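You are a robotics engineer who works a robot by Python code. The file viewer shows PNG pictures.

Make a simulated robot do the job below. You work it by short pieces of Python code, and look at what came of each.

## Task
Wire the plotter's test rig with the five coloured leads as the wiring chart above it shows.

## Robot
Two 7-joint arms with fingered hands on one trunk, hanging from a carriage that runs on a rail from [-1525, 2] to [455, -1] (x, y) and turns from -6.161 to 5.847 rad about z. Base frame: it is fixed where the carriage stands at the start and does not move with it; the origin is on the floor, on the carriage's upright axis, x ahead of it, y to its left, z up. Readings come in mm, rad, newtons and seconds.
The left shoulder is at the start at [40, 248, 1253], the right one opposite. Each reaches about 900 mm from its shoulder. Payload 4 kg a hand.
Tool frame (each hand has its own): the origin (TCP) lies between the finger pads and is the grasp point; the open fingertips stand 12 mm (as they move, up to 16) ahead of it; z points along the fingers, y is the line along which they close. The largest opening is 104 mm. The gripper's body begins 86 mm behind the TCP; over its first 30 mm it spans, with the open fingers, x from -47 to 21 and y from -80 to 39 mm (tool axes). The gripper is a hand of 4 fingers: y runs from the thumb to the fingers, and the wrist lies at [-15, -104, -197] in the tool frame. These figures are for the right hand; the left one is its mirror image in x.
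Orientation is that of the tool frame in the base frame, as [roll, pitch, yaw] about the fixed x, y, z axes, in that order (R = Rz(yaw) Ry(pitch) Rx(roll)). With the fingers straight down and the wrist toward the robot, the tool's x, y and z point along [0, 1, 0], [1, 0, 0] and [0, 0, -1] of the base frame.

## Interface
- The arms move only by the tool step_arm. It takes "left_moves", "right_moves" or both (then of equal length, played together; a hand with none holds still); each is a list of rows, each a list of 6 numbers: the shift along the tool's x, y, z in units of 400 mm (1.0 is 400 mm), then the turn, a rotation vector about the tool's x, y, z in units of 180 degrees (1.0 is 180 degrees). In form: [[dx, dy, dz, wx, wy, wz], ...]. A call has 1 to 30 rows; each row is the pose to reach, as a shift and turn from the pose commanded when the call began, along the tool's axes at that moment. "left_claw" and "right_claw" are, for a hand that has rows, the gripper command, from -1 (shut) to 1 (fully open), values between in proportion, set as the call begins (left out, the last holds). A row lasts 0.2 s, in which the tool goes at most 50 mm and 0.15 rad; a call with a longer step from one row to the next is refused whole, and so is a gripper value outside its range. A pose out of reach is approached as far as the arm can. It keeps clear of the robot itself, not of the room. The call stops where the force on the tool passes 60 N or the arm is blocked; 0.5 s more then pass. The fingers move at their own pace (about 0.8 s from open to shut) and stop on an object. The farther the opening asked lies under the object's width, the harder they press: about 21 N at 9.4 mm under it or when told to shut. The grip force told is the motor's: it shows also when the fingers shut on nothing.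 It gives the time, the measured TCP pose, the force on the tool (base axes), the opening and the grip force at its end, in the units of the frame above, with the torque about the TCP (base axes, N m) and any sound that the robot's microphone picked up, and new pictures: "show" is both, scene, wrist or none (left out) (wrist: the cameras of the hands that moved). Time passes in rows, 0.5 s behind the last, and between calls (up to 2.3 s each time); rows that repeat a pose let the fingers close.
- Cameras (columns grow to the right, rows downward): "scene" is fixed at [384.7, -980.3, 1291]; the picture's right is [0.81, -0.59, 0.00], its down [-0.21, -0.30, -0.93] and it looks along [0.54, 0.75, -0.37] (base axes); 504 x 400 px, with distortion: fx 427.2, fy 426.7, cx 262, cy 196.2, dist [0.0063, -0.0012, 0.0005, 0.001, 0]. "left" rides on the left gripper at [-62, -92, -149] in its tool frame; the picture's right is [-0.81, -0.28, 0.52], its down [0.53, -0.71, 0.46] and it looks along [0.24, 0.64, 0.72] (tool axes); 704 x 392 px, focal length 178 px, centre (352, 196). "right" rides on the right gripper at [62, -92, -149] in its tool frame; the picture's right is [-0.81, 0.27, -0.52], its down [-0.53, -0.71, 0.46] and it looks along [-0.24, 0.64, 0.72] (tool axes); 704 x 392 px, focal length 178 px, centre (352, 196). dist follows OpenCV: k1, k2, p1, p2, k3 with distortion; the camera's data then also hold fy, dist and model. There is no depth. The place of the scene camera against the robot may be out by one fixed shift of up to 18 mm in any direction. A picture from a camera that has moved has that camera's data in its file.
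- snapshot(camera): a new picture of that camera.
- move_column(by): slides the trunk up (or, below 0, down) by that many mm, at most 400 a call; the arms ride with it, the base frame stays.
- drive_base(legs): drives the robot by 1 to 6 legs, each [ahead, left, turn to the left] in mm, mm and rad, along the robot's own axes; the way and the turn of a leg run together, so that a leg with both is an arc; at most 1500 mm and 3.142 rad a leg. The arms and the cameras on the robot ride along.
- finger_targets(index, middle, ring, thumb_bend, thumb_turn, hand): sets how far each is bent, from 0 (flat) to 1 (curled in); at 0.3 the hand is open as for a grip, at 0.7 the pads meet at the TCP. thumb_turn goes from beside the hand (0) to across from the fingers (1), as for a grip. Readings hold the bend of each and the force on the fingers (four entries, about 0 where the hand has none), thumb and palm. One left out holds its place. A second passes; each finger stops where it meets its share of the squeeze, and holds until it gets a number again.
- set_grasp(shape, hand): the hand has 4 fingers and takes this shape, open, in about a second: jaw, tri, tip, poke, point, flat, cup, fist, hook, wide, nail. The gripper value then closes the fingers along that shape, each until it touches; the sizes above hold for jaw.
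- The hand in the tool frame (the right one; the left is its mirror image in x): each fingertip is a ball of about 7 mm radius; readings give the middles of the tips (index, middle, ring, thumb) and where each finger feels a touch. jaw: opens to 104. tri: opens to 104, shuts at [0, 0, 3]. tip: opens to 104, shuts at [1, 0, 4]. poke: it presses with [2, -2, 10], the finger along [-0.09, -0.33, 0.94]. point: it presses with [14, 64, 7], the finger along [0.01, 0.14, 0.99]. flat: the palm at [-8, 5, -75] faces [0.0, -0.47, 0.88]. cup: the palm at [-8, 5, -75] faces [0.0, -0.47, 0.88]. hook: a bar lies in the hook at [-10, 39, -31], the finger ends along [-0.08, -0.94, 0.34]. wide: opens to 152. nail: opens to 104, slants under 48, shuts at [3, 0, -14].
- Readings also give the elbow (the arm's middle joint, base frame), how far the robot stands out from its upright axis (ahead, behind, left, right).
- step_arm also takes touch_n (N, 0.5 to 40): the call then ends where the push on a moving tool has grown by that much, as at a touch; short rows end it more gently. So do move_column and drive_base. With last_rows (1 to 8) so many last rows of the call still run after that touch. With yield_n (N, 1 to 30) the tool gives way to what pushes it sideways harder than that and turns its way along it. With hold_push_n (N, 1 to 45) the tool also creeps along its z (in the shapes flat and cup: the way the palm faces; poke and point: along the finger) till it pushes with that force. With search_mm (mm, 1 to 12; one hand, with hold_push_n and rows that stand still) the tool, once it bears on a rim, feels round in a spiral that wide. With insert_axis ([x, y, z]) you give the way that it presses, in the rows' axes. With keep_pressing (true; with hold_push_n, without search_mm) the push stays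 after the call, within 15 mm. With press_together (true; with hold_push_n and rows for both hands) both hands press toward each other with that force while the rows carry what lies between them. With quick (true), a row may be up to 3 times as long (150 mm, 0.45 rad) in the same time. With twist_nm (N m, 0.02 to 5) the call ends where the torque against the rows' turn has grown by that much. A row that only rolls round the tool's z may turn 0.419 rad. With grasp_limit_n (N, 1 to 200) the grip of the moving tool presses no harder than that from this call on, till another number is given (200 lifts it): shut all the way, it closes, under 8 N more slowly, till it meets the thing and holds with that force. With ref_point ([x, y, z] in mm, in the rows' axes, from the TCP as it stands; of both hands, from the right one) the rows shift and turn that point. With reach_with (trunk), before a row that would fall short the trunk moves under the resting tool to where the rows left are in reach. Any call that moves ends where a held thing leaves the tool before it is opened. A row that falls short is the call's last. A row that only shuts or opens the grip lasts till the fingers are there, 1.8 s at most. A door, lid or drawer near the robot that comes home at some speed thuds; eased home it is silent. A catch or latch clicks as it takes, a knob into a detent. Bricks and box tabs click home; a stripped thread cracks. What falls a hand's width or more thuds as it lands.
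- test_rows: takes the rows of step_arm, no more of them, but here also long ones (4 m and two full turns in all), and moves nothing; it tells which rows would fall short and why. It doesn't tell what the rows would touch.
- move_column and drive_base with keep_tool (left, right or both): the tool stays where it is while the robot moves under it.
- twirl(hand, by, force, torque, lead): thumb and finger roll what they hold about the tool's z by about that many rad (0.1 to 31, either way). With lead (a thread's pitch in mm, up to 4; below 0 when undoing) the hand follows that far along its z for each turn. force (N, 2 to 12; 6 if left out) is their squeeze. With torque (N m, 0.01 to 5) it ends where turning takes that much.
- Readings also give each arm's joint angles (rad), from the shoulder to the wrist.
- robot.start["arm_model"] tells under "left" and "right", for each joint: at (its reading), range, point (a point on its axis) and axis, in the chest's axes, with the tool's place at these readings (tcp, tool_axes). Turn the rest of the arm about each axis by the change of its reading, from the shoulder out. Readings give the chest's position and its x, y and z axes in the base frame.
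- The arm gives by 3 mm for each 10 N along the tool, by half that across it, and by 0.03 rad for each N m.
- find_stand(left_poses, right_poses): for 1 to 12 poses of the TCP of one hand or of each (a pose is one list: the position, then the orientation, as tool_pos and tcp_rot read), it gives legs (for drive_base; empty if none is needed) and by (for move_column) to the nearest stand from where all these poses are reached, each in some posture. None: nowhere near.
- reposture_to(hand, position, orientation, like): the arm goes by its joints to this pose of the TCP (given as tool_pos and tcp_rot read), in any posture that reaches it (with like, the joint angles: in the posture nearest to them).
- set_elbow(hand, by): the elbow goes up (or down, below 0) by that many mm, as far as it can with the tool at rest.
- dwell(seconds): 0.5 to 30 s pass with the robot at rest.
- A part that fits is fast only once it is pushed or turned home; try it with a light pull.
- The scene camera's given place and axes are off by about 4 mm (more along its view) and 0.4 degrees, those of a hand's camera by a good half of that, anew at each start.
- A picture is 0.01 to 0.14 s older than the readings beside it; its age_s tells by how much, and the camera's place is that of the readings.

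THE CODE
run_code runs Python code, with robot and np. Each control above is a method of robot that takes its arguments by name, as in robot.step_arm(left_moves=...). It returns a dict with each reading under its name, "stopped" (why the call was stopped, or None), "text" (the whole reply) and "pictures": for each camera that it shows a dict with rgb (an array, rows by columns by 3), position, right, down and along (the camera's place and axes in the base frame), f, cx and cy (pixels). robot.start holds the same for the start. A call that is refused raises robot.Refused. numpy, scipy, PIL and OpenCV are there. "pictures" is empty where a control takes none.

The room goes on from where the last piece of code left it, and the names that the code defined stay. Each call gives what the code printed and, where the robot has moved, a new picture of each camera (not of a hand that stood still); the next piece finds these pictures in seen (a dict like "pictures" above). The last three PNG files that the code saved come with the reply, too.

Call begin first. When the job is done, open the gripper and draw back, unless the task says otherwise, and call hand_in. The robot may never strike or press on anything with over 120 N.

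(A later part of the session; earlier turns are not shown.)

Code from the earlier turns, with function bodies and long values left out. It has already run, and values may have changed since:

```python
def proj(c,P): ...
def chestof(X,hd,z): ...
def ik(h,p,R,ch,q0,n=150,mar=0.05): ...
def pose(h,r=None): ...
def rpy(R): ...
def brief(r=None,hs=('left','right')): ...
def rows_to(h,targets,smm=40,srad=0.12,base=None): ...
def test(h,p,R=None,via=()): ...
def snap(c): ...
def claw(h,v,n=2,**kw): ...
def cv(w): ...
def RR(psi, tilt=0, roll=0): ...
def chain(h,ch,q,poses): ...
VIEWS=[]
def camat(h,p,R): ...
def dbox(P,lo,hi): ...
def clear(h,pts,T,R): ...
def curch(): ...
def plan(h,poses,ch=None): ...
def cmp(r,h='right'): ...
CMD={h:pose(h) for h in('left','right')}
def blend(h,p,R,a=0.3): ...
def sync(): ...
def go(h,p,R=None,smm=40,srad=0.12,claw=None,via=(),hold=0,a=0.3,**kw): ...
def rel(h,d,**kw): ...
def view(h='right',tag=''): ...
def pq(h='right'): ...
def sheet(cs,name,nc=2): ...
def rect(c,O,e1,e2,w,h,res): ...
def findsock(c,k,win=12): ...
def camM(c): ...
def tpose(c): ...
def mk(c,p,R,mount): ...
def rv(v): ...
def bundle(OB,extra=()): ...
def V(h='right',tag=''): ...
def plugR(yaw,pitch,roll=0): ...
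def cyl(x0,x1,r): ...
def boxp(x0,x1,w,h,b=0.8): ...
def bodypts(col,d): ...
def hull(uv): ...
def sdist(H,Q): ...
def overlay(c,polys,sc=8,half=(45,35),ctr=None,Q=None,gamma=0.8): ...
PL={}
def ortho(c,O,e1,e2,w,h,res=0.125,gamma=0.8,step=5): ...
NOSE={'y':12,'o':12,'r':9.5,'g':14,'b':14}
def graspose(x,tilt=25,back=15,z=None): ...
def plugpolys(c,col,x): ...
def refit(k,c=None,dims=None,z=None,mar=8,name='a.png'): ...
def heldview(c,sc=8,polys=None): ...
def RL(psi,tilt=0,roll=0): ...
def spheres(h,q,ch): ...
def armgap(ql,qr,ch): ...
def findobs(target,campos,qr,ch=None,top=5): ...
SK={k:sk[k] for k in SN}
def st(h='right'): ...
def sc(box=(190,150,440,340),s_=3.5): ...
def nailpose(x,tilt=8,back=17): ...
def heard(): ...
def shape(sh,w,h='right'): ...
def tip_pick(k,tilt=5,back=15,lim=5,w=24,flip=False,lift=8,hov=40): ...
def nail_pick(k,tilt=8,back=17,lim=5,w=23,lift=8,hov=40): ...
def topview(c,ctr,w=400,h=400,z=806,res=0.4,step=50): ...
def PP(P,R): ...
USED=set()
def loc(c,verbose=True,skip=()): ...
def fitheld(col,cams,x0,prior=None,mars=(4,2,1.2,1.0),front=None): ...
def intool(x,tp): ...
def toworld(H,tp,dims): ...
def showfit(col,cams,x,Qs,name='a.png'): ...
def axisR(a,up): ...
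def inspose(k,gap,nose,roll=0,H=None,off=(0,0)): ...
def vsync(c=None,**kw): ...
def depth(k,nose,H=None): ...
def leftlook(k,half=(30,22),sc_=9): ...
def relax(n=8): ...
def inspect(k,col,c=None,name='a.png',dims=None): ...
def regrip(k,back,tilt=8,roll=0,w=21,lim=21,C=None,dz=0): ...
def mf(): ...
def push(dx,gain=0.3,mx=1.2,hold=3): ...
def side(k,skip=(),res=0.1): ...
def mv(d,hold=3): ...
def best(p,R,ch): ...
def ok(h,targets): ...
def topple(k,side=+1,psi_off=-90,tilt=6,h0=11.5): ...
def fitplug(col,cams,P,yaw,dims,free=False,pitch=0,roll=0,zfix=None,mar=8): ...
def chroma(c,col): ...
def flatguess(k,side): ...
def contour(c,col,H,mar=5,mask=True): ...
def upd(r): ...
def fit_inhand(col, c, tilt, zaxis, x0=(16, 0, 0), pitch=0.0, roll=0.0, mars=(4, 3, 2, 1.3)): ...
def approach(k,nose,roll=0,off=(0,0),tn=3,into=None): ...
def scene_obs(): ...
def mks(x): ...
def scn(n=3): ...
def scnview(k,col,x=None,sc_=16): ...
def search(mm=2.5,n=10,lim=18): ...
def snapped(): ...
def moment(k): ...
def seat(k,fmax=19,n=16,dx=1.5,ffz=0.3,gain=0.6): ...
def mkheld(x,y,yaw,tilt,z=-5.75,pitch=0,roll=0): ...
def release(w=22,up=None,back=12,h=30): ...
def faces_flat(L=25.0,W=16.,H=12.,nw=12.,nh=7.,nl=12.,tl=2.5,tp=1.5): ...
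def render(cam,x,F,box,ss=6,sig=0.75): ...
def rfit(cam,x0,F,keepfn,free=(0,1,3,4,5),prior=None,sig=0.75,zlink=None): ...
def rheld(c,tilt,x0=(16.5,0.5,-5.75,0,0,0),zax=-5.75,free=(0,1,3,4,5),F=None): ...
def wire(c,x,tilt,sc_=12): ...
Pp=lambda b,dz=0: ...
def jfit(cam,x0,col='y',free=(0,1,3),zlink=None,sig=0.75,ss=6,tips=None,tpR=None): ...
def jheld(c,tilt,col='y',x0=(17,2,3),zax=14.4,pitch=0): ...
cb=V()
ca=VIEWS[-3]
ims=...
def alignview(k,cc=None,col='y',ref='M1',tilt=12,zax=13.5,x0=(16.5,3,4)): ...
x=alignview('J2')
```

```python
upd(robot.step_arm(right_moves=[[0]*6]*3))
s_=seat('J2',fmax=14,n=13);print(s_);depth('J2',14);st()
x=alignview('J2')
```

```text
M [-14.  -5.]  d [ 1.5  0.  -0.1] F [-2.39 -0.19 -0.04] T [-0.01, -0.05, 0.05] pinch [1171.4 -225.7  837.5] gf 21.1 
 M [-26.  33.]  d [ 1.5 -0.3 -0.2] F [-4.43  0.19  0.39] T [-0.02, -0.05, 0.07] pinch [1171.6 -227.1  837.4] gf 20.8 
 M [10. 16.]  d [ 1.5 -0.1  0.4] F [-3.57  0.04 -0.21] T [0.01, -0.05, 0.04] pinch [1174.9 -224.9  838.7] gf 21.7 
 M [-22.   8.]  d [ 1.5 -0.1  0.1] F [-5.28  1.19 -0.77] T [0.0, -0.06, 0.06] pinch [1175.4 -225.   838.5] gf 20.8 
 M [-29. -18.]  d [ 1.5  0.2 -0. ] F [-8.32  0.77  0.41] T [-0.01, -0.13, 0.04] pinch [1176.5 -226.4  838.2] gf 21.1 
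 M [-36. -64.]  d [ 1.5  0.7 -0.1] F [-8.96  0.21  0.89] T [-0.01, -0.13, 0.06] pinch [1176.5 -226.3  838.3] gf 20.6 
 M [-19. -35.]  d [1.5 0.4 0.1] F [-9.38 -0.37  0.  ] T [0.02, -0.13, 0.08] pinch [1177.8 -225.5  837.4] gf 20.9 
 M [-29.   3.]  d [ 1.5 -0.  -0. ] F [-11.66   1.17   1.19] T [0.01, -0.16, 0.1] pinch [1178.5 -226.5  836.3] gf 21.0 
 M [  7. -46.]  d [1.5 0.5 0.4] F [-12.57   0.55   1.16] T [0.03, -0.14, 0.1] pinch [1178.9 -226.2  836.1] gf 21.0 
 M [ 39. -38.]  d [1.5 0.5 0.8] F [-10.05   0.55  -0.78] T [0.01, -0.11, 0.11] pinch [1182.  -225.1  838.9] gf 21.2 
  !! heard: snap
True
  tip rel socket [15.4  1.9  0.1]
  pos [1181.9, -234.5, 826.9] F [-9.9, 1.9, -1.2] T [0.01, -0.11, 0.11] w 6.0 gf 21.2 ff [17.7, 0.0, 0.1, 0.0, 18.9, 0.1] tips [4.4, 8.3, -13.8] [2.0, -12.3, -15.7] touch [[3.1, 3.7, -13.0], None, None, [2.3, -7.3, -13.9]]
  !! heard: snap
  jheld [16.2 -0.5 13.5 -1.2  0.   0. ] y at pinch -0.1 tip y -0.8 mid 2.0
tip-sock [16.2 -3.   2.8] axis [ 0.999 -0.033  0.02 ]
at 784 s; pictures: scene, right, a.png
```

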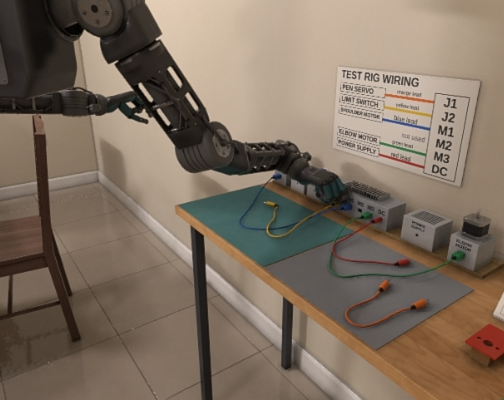

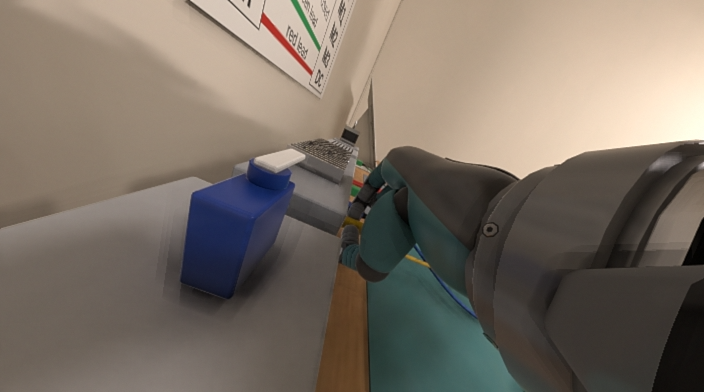

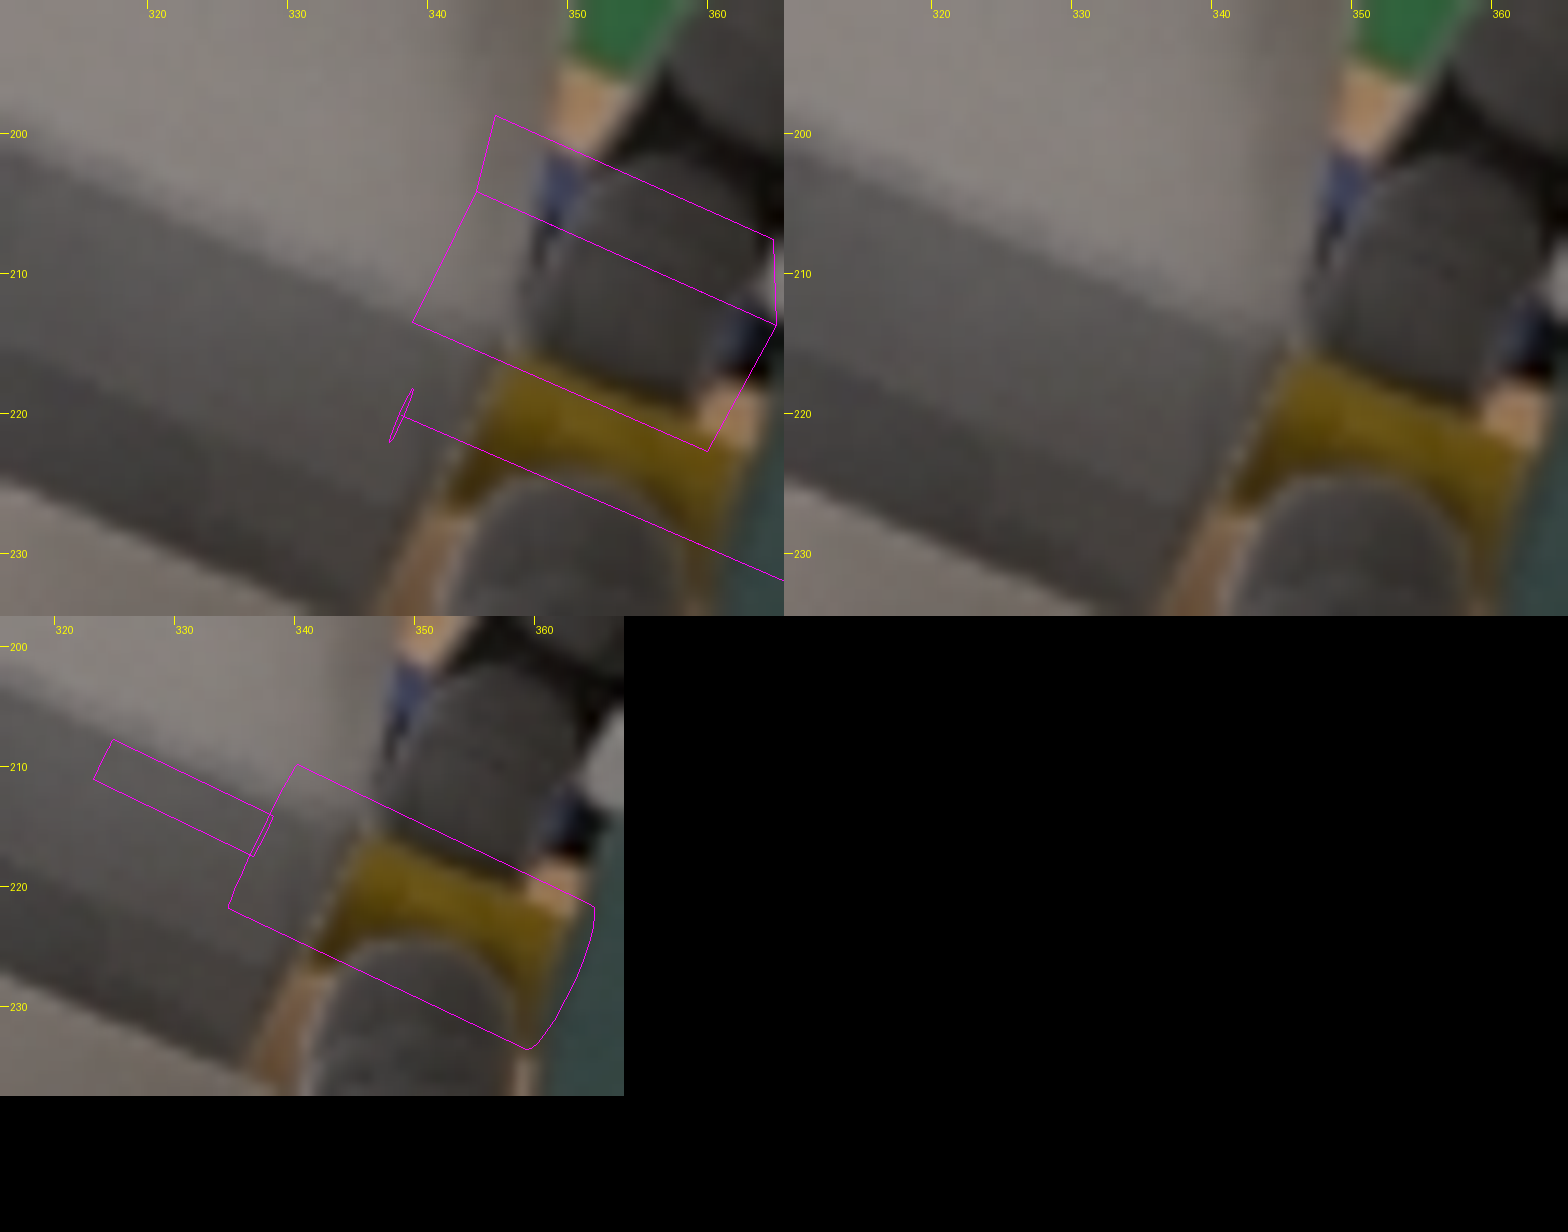

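```python
mv((1.5,0,0.3));release(w=20,up=(0,0.5,0.866),back=14,h=26)
go('right',(1125,SK['J2'][1]-14,880),RR(0,8),via=[(CMD['right'][0]+[-30,0,15],RR(0,12,-20))],smm=12,srad=0.08,hold=1);USED.add('J2')
inspect('J2','y')
p=np.array([1030,-170,920.]);R=RR(25,6)
print(ok('right',[(p,R)]))
go('right',p,R,smm=30,hold=1);pq();c=vsync()
topview(c,(1060,-110),w=460,h=300,res=0.4).save('b.png');sc().save('c.png')
```

```text
d [1.5 0.  0.3] F [-11.54   0.08  -0.26] T [0.0, -0.17, 0.07] pinch [1183.2 -224.9  837.7] gf 20.9 
  d [-4.   0.  -1.3] F [-6.87 -0.61  0.51] T [0.01, -0.09, 0.06] pinch [1182.4 -223.7  836.9] gf 21.0 
  d [-3.4 -0.2 -0.8] F [-0.41  0.47 -1.77] T [-0.02, -0.01, 0.01] pinch [1180.7 -224.9  838.7] gf 20.9 
  pos [1180.9, -235.6, 826.3] F [-0.1, -0.1, -0.2] T [0.03, 0.02, -0.01] w 21.2 gf 0.1 ff [0.0, 0.0, 0.1, 0.1, 0.0, 0.0] tips [2.8, 17.5, -14.3] [3.1, -18.0, -15.1] touch [[4.3, 3.8, -12.9], None, None, [3.5, -7.5, -13.6]]
loc right [] [0. 0. 0. 0. 0. 0.] res None
True
right [1031.  -168.3  919.8] q [-0.332, 0.213, 0.449, 2.183, -0.33, -1.848, 1.496] elb [659.8, -261.8, 1016.5] clr 142 kn F [1.4, -0.4, -0.5] w 20.9
loc right ['LS', 'PS', 'J1', 'M2'] [-0.25  0.27  0.23  0.98 -0.08 -1.19] res 0.08399999999999999
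  vis-cmd [-0.61  0.38  0.09] [ 2.2 -1.5 -2.4]
at 794 s; pictures: scene, right, a.png, b.png, c.png
```

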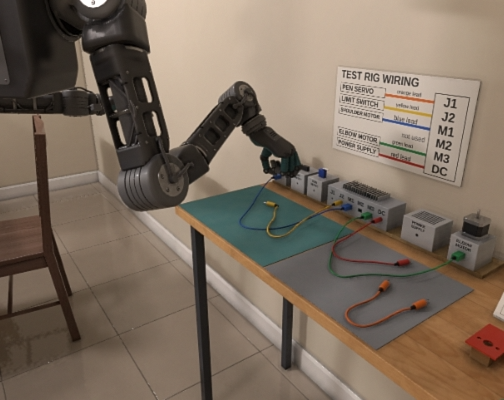

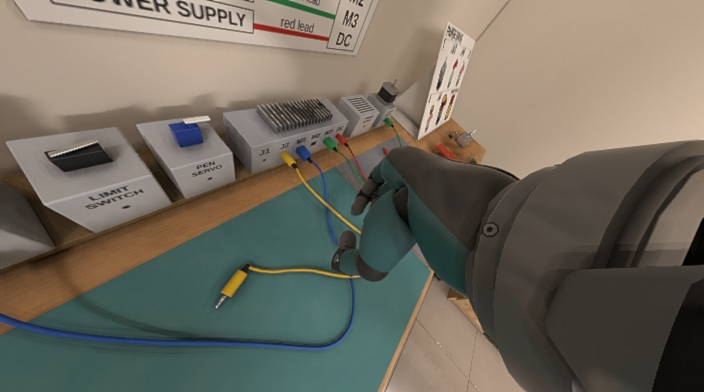

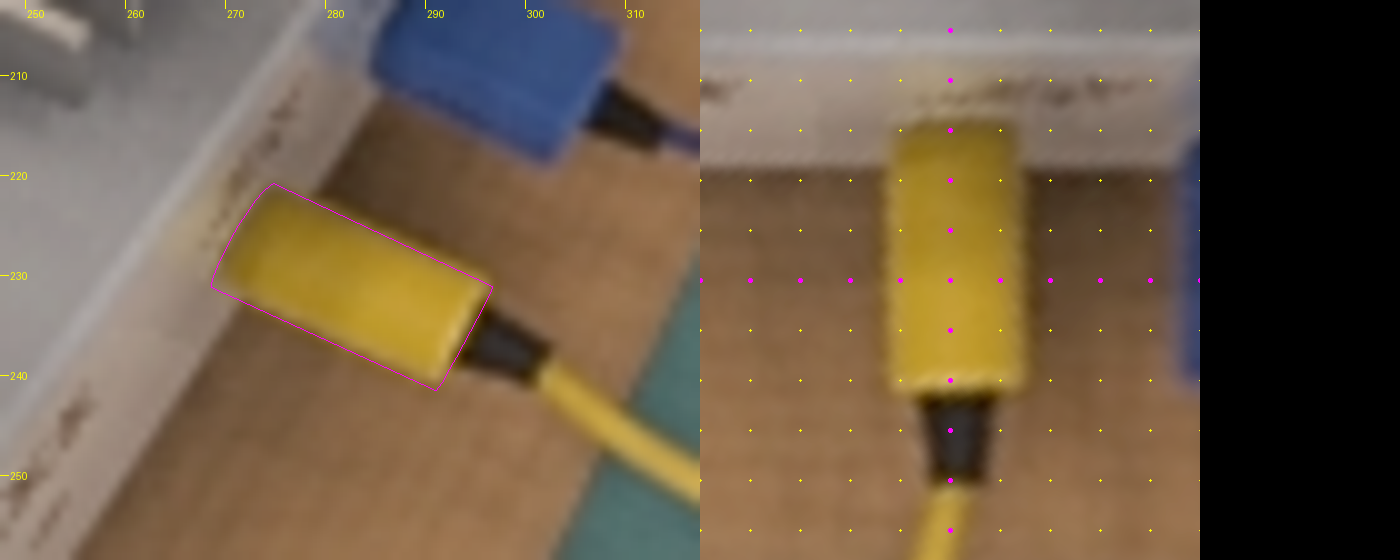

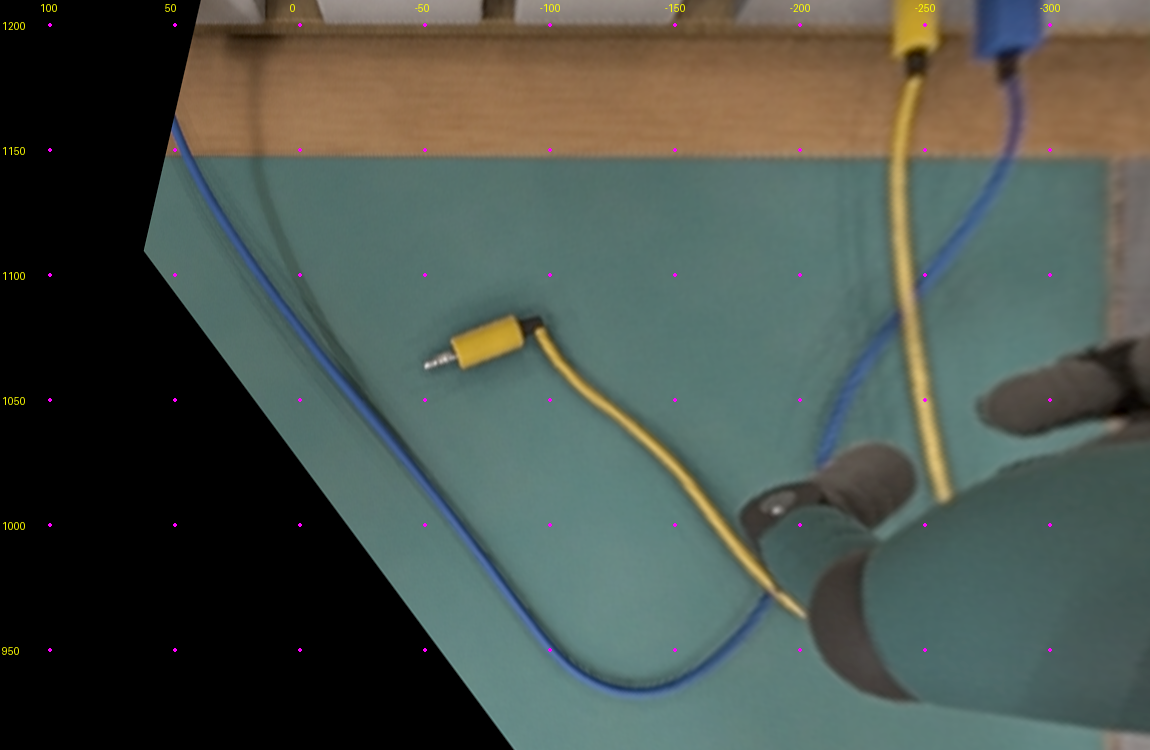

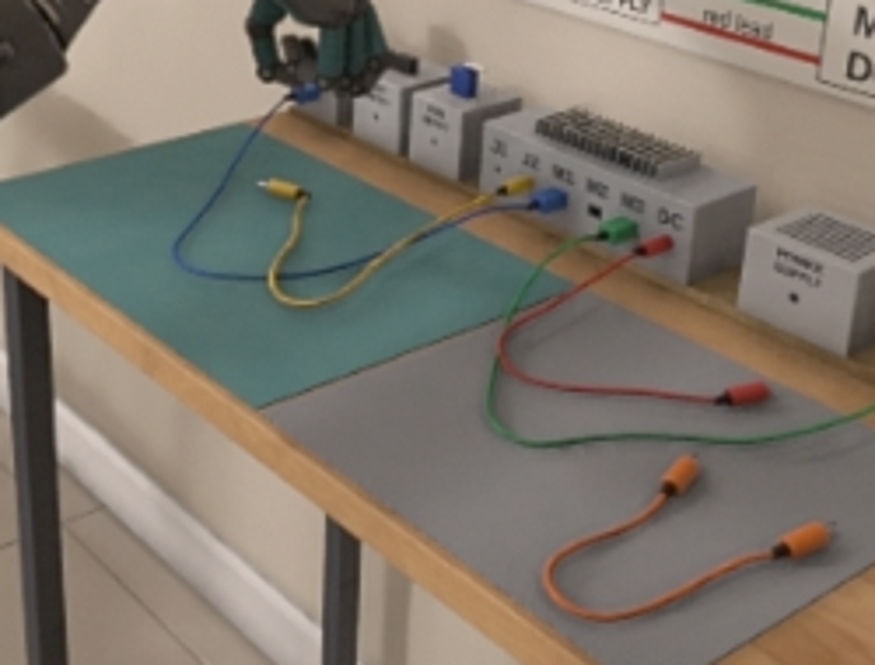

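```python
PL['y2'][:4]=[1069,-63,808.7,110]
refit('y2',c,z=808.7,name=None)
p,R=nailpose(PL['y2'],10,18)
assert ok('right',[(p+[0,0,50],R),(p,R)])
go('right',p+[0,0,22],R,via=[(p+[0,0,60],R)],smm=25,srad=0.13,claw=cv(23),hold=1);pq()
c=V();x,im=jfit(c,PL['y2']);x,im=jfit(c,x);print(x.round(1));im.save('a.png')
```

```text
y2 [1068.   -62.8  808.7  110.8    0.     0.    26.3   12.6   12.6] 0.54 moved [-1.   0.2  0.   0.8]
right [1074.4  -80.2  818.5] q [-0.595, 0.691, 0.302, 1.834, 0.618, -0.717, 0.504] elb [730.2, -378.3, 1101.3] clr 39 kn F [-0.1, -0.7, -0.3] w 23.3
[1067.3  -62.7  808.7  110.8    0.     0.    26.3   12.6   12.6]
at 797 s; pictures: scene, right, a.png
```

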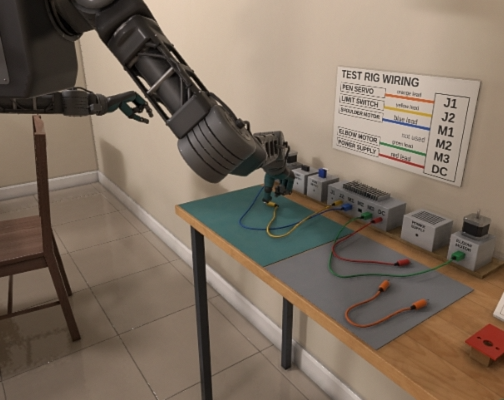

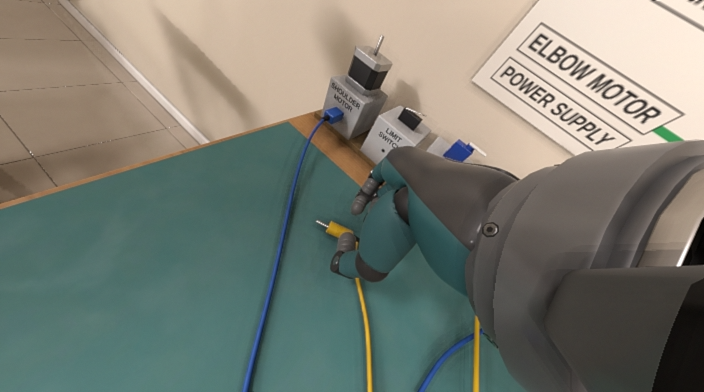

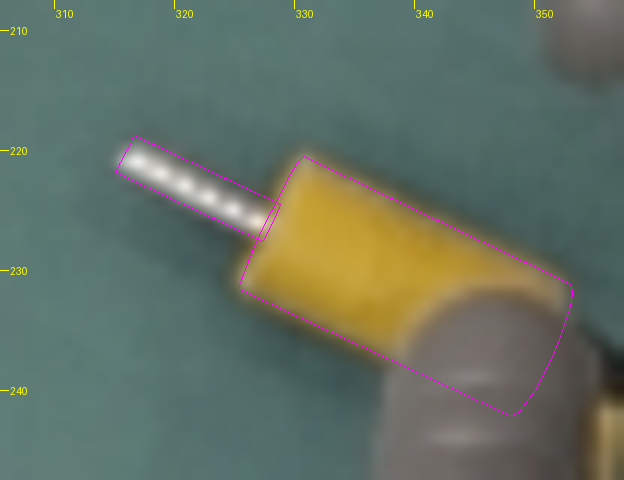

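```python
PL['y2']=x
c0=nail_pick('y2',tilt=10,back=17.5,lim=5,w=23,lift=0,hov=10)
c1=V();x1,im1=jheld(c1,10,zax=13.5);print('z axis',808.65-c1['tp'][0][2])
upd(robot.step_arm(right_moves=[[0]*6]*2,right_claw=-1,grasp_limit_n=10));st()
rel('right',(0,0,14),smm=3.5);st()
c=V();x2,im2=jheld(c,10,x0=x1[[0,1,3]],zax=13.5)
HELD=intool(x1,(np.zeros(3),RR(0,10)))
tp=inspose('LS',35,14,roll=4)
via=[(np.array([1078,-80,825.]),RR(85,10)),(np.array([1095,-62,832.]),RR(40,10))]
assert ok('right',via+[tp,inspose('LS',-14,14,roll=4)])
go('right',*tp,via=via,smm=8,srad=0.085,hold=2);st();pq();heard()
c=vsync();x3,im3=jheld(c,10,x0=x2[[0,1,3]],zax=13.5)
sheet([im1,im2,im3],'a.png',nc=3);sc().save('b.png')
```

```text
right [1072.5  -78.9  803.3] q [-0.578, 0.674, 0.274, 1.799, 0.599, -0.689, 0.496] elb [727.3, -371.8, 1096.3] clr 24 kn F [0.3, 0.8, 0.3] w 23.3
STOP stopped in row 9 (right hand): the force on the tool changed by as much as was asked; the commanded pose now lies on the row's line, as far along as the tool got
  pos [1072.7, -80.8, 793.8] F [0.1, 0.5, -0.1] T [-0.01, 0.04, 0.01] w 23.5 gf 0.0 ff [0.1, 0.0, 0.1, 0.0, 0.7, 0.0] tips [3.1, 19.9, -13.9] [3.0, -20.1, -14.6] touch [None, None, None, [-2.0, -21.6, -6.7]]
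  pos [1073.9, -79.0, 794.4] F [-0.1, -0.4, 2.1] T [0.02, 0.03, -0.06] w 7.3 gf 4.9 ff [5.6, 0.1, 0.1, 0.0, 5.9, 0.1] tips [4.1, 9.3, -14.0] [2.8, -13.5, -14.9] touch [[3.1, 6.4, -13.0], None, None, [2.2, -7.3, -12.6]]
  jheld [18.9  2.4 13.5  0.5  0.   0. ] y at pinch 2.2 tip y 2.5 mid 2.1
z axis 14.412777757928325
  pos [1073.6, -78.8, 794.0] F [-0.5, 0.0, 3.7] T [-0.03, -0.01, 0.0] w 7.5 gf 9.5 ff [8.6, 0.0, 0.0, 0.0, 9.9, 0.0] tips [4.1, 9.3, -14.0] [3.5, -13.4, -15.7] touch [[4.1, 4.7, -14.1], None, None, [2.0, -7.7, -14.6]]
  pos [1073.7, -78.9, 807.6] F [0.1, 0.3, -0.1] T [-0.01, -0.02, 0.01] w 6.0 gf 10.3 ff [8.6, 0.1, 0.0, 0.0, 8.5, 0.2] tips [5.4, 9.2, -14.0] [2.2, -13.3, -15.0] touch [[4.0, 4.4, -13.8], None, None, [3.8, -8.5, -14.4]]
  jheld [19.   3.9 13.5  5.1  0.   0. ] y at pinch 2.2 tip y 5.2 mid 2.1
  pos [1129.6, -43.7, 821.4] F [-0.7, 0.5, -0.3] T [0.03, 0.03, -0.02] w 6.2 gf 9.9 ff [8.8, 0.0, 0.0, 0.0, 8.7, 0.0] tips [3.7, 9.3, -14.1] [3.7, -13.0, -15.0] touch [[4.3, 4.2, -14.1], None, None, [3.1, -7.7, -13.5]]
right [1129.6  -43.7  821.4] q [0.222, 0.175, 0.267, 1.408, -0.48, -1.803, 2.046] elb [769.0, -121.2, 1016.7] clr 42 kn F [-0.7, 0.5, -0.3] w 6.2
loc right [] [0. 0. 0. 0. 0. 0.] res None
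  vis-cmd [-0.84 -0.32 -0.57] [ 2.3  1.7 -1. ]
  jheld [19.1  2.4 13.5 -0.4  0.   0. ] y at pinch 2.6 tip y 2.3 mid 1.8
at 811 s; pictures: scene, right, a.png, b.png
```

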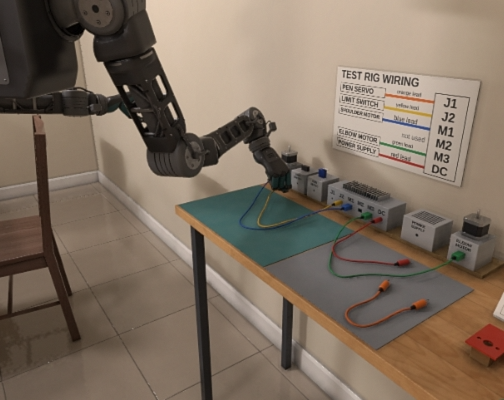

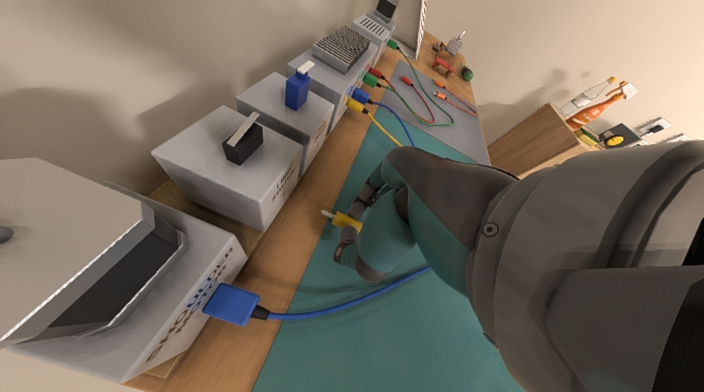

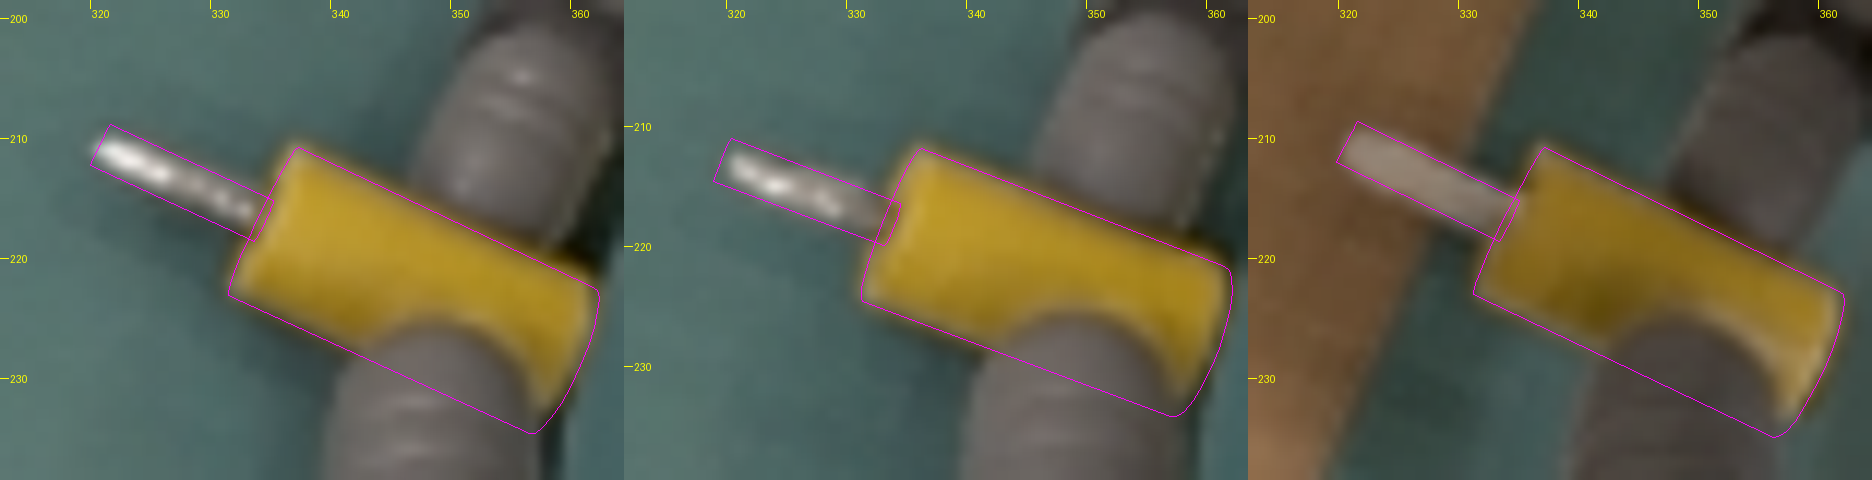

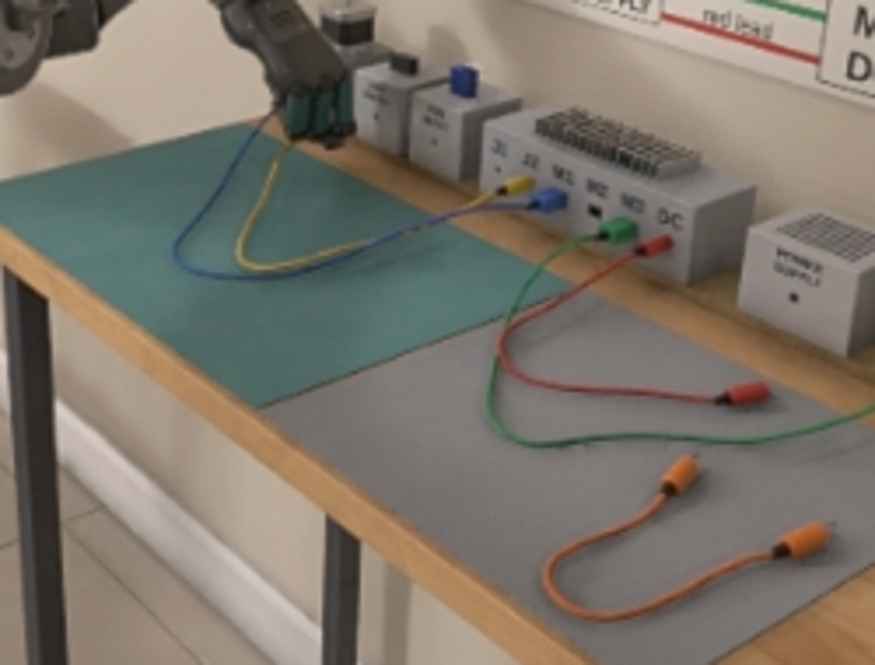

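```python
x3,im3=jheld(c,10,x0=x3[[0,1,3]],zax=14.0)
HELD=intool(x3,(np.zeros(3),RR(0,10)))
approach('LS',14,roll=4,off=(-0.5,0),tn=2.2)
x,im=jheld(VIEWS[-2],10,x0=x3[[0,1,3]],zax=14.0)
```

```text
jheld [19.1  2.8 14.  -0.6  0.   0. ] y at pinch 3.0 tip y 2.6 mid 1.8
  tip rel socket [-3.2 -1.6  0. ]
STOP stopped in row 11 (right hand): the force on the tool changed by as much as was asked; the commanded pose now lies on the row's line, as far along as the tool got
  pos [1170.2, -43.4, 822.1] F [0.0, -0.9, 0.1] T [0.04, 0.0, -0.01] w 6.2 gf 10.2 ff [9.5, 0.0, 0.1, 0.1, 8.9, 0.1] tips [3.7, 9.3, -14.1] [1.6, -13.2, -15.2] touch [[3.7, 3.8, -14.3], None, None, [2.5, -7.3, -14.4]]
  tip rel socket [6.2 0.2 0.1]
  jheld [19.   3.1 14.  -1.5  0.   0. ] y at pinch 3.6 tip y 2.7 mid 1.8
at 815 s; pictures: scene, right, a.png
```

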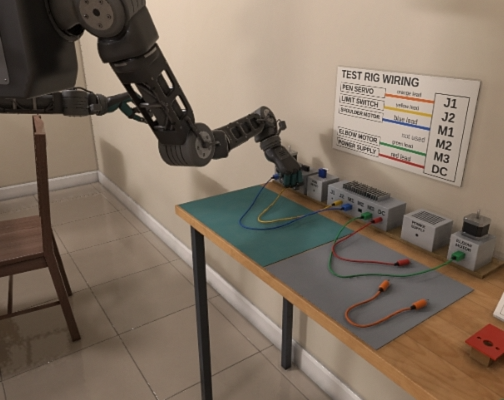

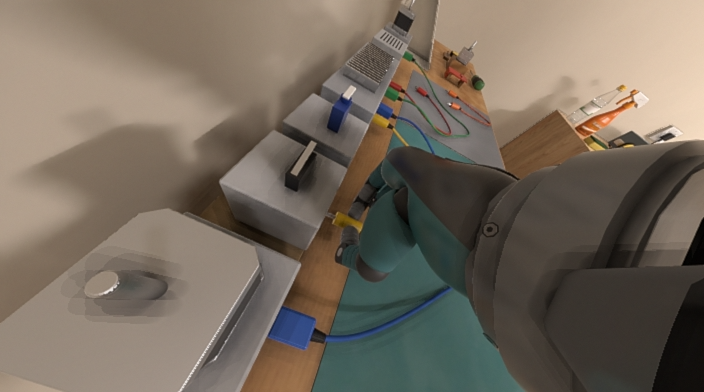

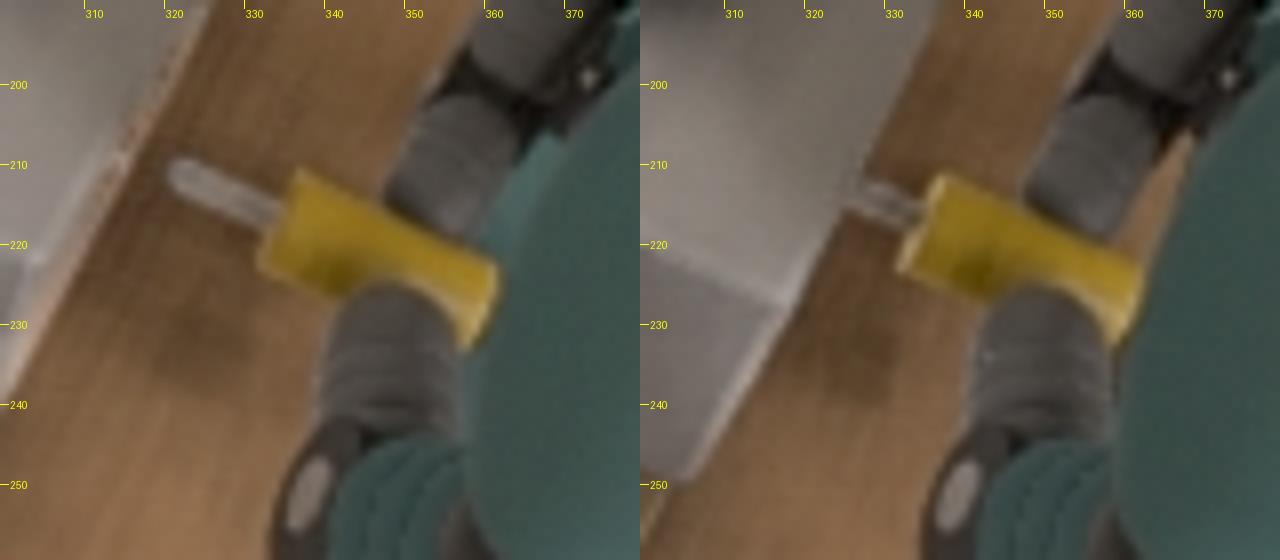

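```python
upd(robot.step_arm(right_moves=[[0]*6]*3))
s_=seat('LS',fmax=14,n=13);print(s_);depth('LS',14);st()
heldview(V()).save('a.png')
```

```text
M [ 4. -7.]  d [1.5 0.1 0. ] F [-3.18 -0.76  0.39] T [0.0, -0.05, -0.06] pinch [1170.1  -45.2  835.7] gf 21.6 
 M [ 13. -47.]  d [1.5 0.4 0.4] F [-4.31 -1.37  0.24] T [0.06, -0.08, -0.02] pinch [1170.8  -44.5  835.7] gf 21.2 
 M [-4.  7.]  d [ 1.5 -0.1  0.3] F [-4.94 -0.38  0.5 ] T [0.03, -0.09, -0.03] pinch [1173.2  -44.1  836.5] gf 21.1 
 M [ -3. -32.]  d [1.5 0.3 0.3] F [-4.4  -0.89  0.18] T [0.02, -0.06, -0.01] pinch [1174.7  -43.6  835.3] gf 20.5 
 M [14.  4.]  d [ 1.5 -0.   0.4] F [-7.12 -0.99  0.75] T [0.04, -0.12, -0.04] pinch [1174.1  -43.7  835.1] gf 21.2 
 M [ 13. -30.]  d [1.5 0.3 0.4] F [-7.42 -1.08  0.31] T [-0.01, -0.09, -0.03] pinch [1174.9  -42.6  837. ] gf 21.4 
 M [ 21. -11.]  d [1.5 0.1 0.5] F [-9.87 -0.86  0.85] T [0.01, -0.15, -0.06] pinch [1175.2  -43.2  836.5] gf 20.7 
 M [ 14. -57.]  d [1.5 0.6 0.4] F [-11.55  -0.82   1.31] T [-0.01, -0.16, -0.02] pinch [1175.6  -42.9  836.2] gf 20.8 
 M [ 43. -18.]  d [1.5 0.2 0.8] F [-11.82  -0.64   1.34] T [0.02, -0.16, -0.01] pinch [1176.   -43.1  837.2] gf 21.2 
 M [ 36. -16.]  d [1.5 0.2 0.7] F [-9.43 -0.88 -0.64] T [-0.01, -0.13, -0.03] pinch [1179.1  -42.8  838.1] gf 20.3 
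  !! heard: snap
True
  tip rel socket [15.4  0.5  1.3]
  pos [1179.3, -43.2, 823.5] F [-8.7, -0.2, -1.0] T [-0.01, -0.13, -0.03] w 5.1 gf 20.3 ff [20.0, 0.0, 0.0, 0.0, 18.0, 0.1] tips [3.7, 9.3, -14.1] [0.9, -12.0, -14.6] touch [[3.1, 4.0, -13.3], None, None, [2.3, -7.4, -13.8]]
  !! heard: snap
at 827 s; pictures: scene, right, a.png
```

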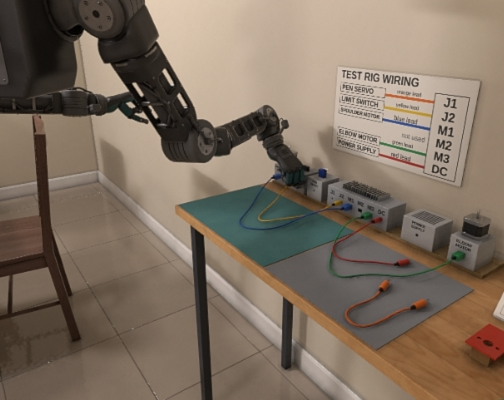

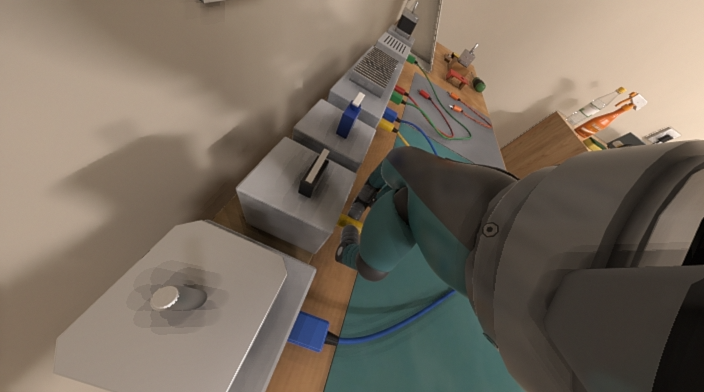

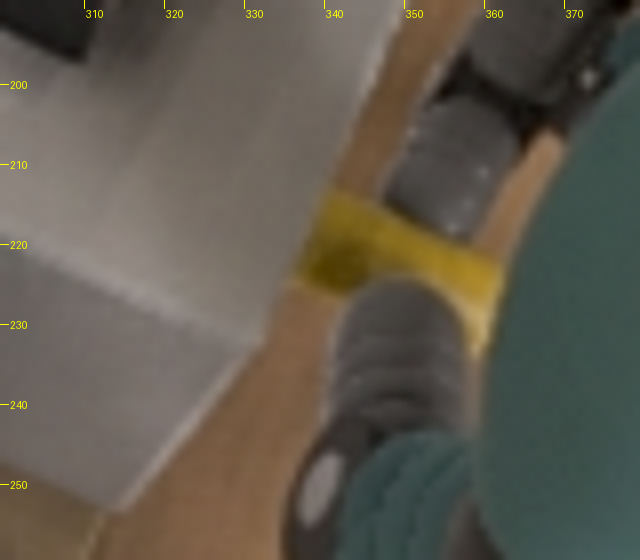

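```python
mv((1.5,0,0.3));release(w=21)
go('right',(1125,SK['LS'][1]-14,880),RR(0,8),smm=12,srad=0.08,hold=1);USED.add('LS')
inspect('LS','y')
p=np.array([1000,-600,930.]);R=RR(15,8)
via=[(np.array([1060,-250,940.]),RR(10,8))]
g=ok('right',via+[(p,R)]);print(g)
if g:
    go('right',p,R,via=via,smm=35,hold=1);pq();c=vsync()
    topview(c,(1020,-500),w=440,h=340,res=0.4).save('b.png');sc((260,180,480,350),4).save('c.png')
```

```text
d [1.5 0.  0.3] F [-9.25 -1.08 -0.78] T [0.03, -0.17, -0.04] pinch [1180.   -42.   838.5] gf 20.4 
  d [-4.  -0.4 -1.5] F [-5.07 -0.19  0.44] T [0.01, -0.07, 0.0] pinch [1180.8  -41.5  838.5] gf 21.1 
  d [-2.5 -0.1 -0.6] F [-0.77 -0.26  0.24] T [-0.04, -0.08, 0.02] pinch [1181.   -41.6  839.4] gf 21.1 
  pos [1180.3, -42.5, 824.4] F [-0.3, -0.2, -1.2] T [-0.03, 0.03, -0.03] w 22.2 gf 0.0 ff [0.0, 0.0, 0.1, 0.0, 0.0, 0.0] tips [3.0, 17.7, -13.6] [3.5, -17.6, -15.6] touch [[2.2, 3.9, -13.6], None, None, [3.1, -6.6, -14.7]]
loc right [] [0. 0. 0. 0. 0. 0.] res None
True
right [ 998.9 -602.   931.2] q [-0.693, 0.295, 1.379, 1.676, 0.291, -1.269, 1.023] elb [612.3, -367.3, 1087.5] clr 152 kn F [0.8, 0.1, 0.8] w 22.2
loc right ['PW'] [-0.39 -0.65 -0.37 -0.43  0.47 -0.22] res 0.012
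  vis-cmd [-1.74 -1.84 -0.08] [ 1.3 -0.2 -2.9]
at 840 s; pictures: scene, right, a.png, b.png, c.png
```

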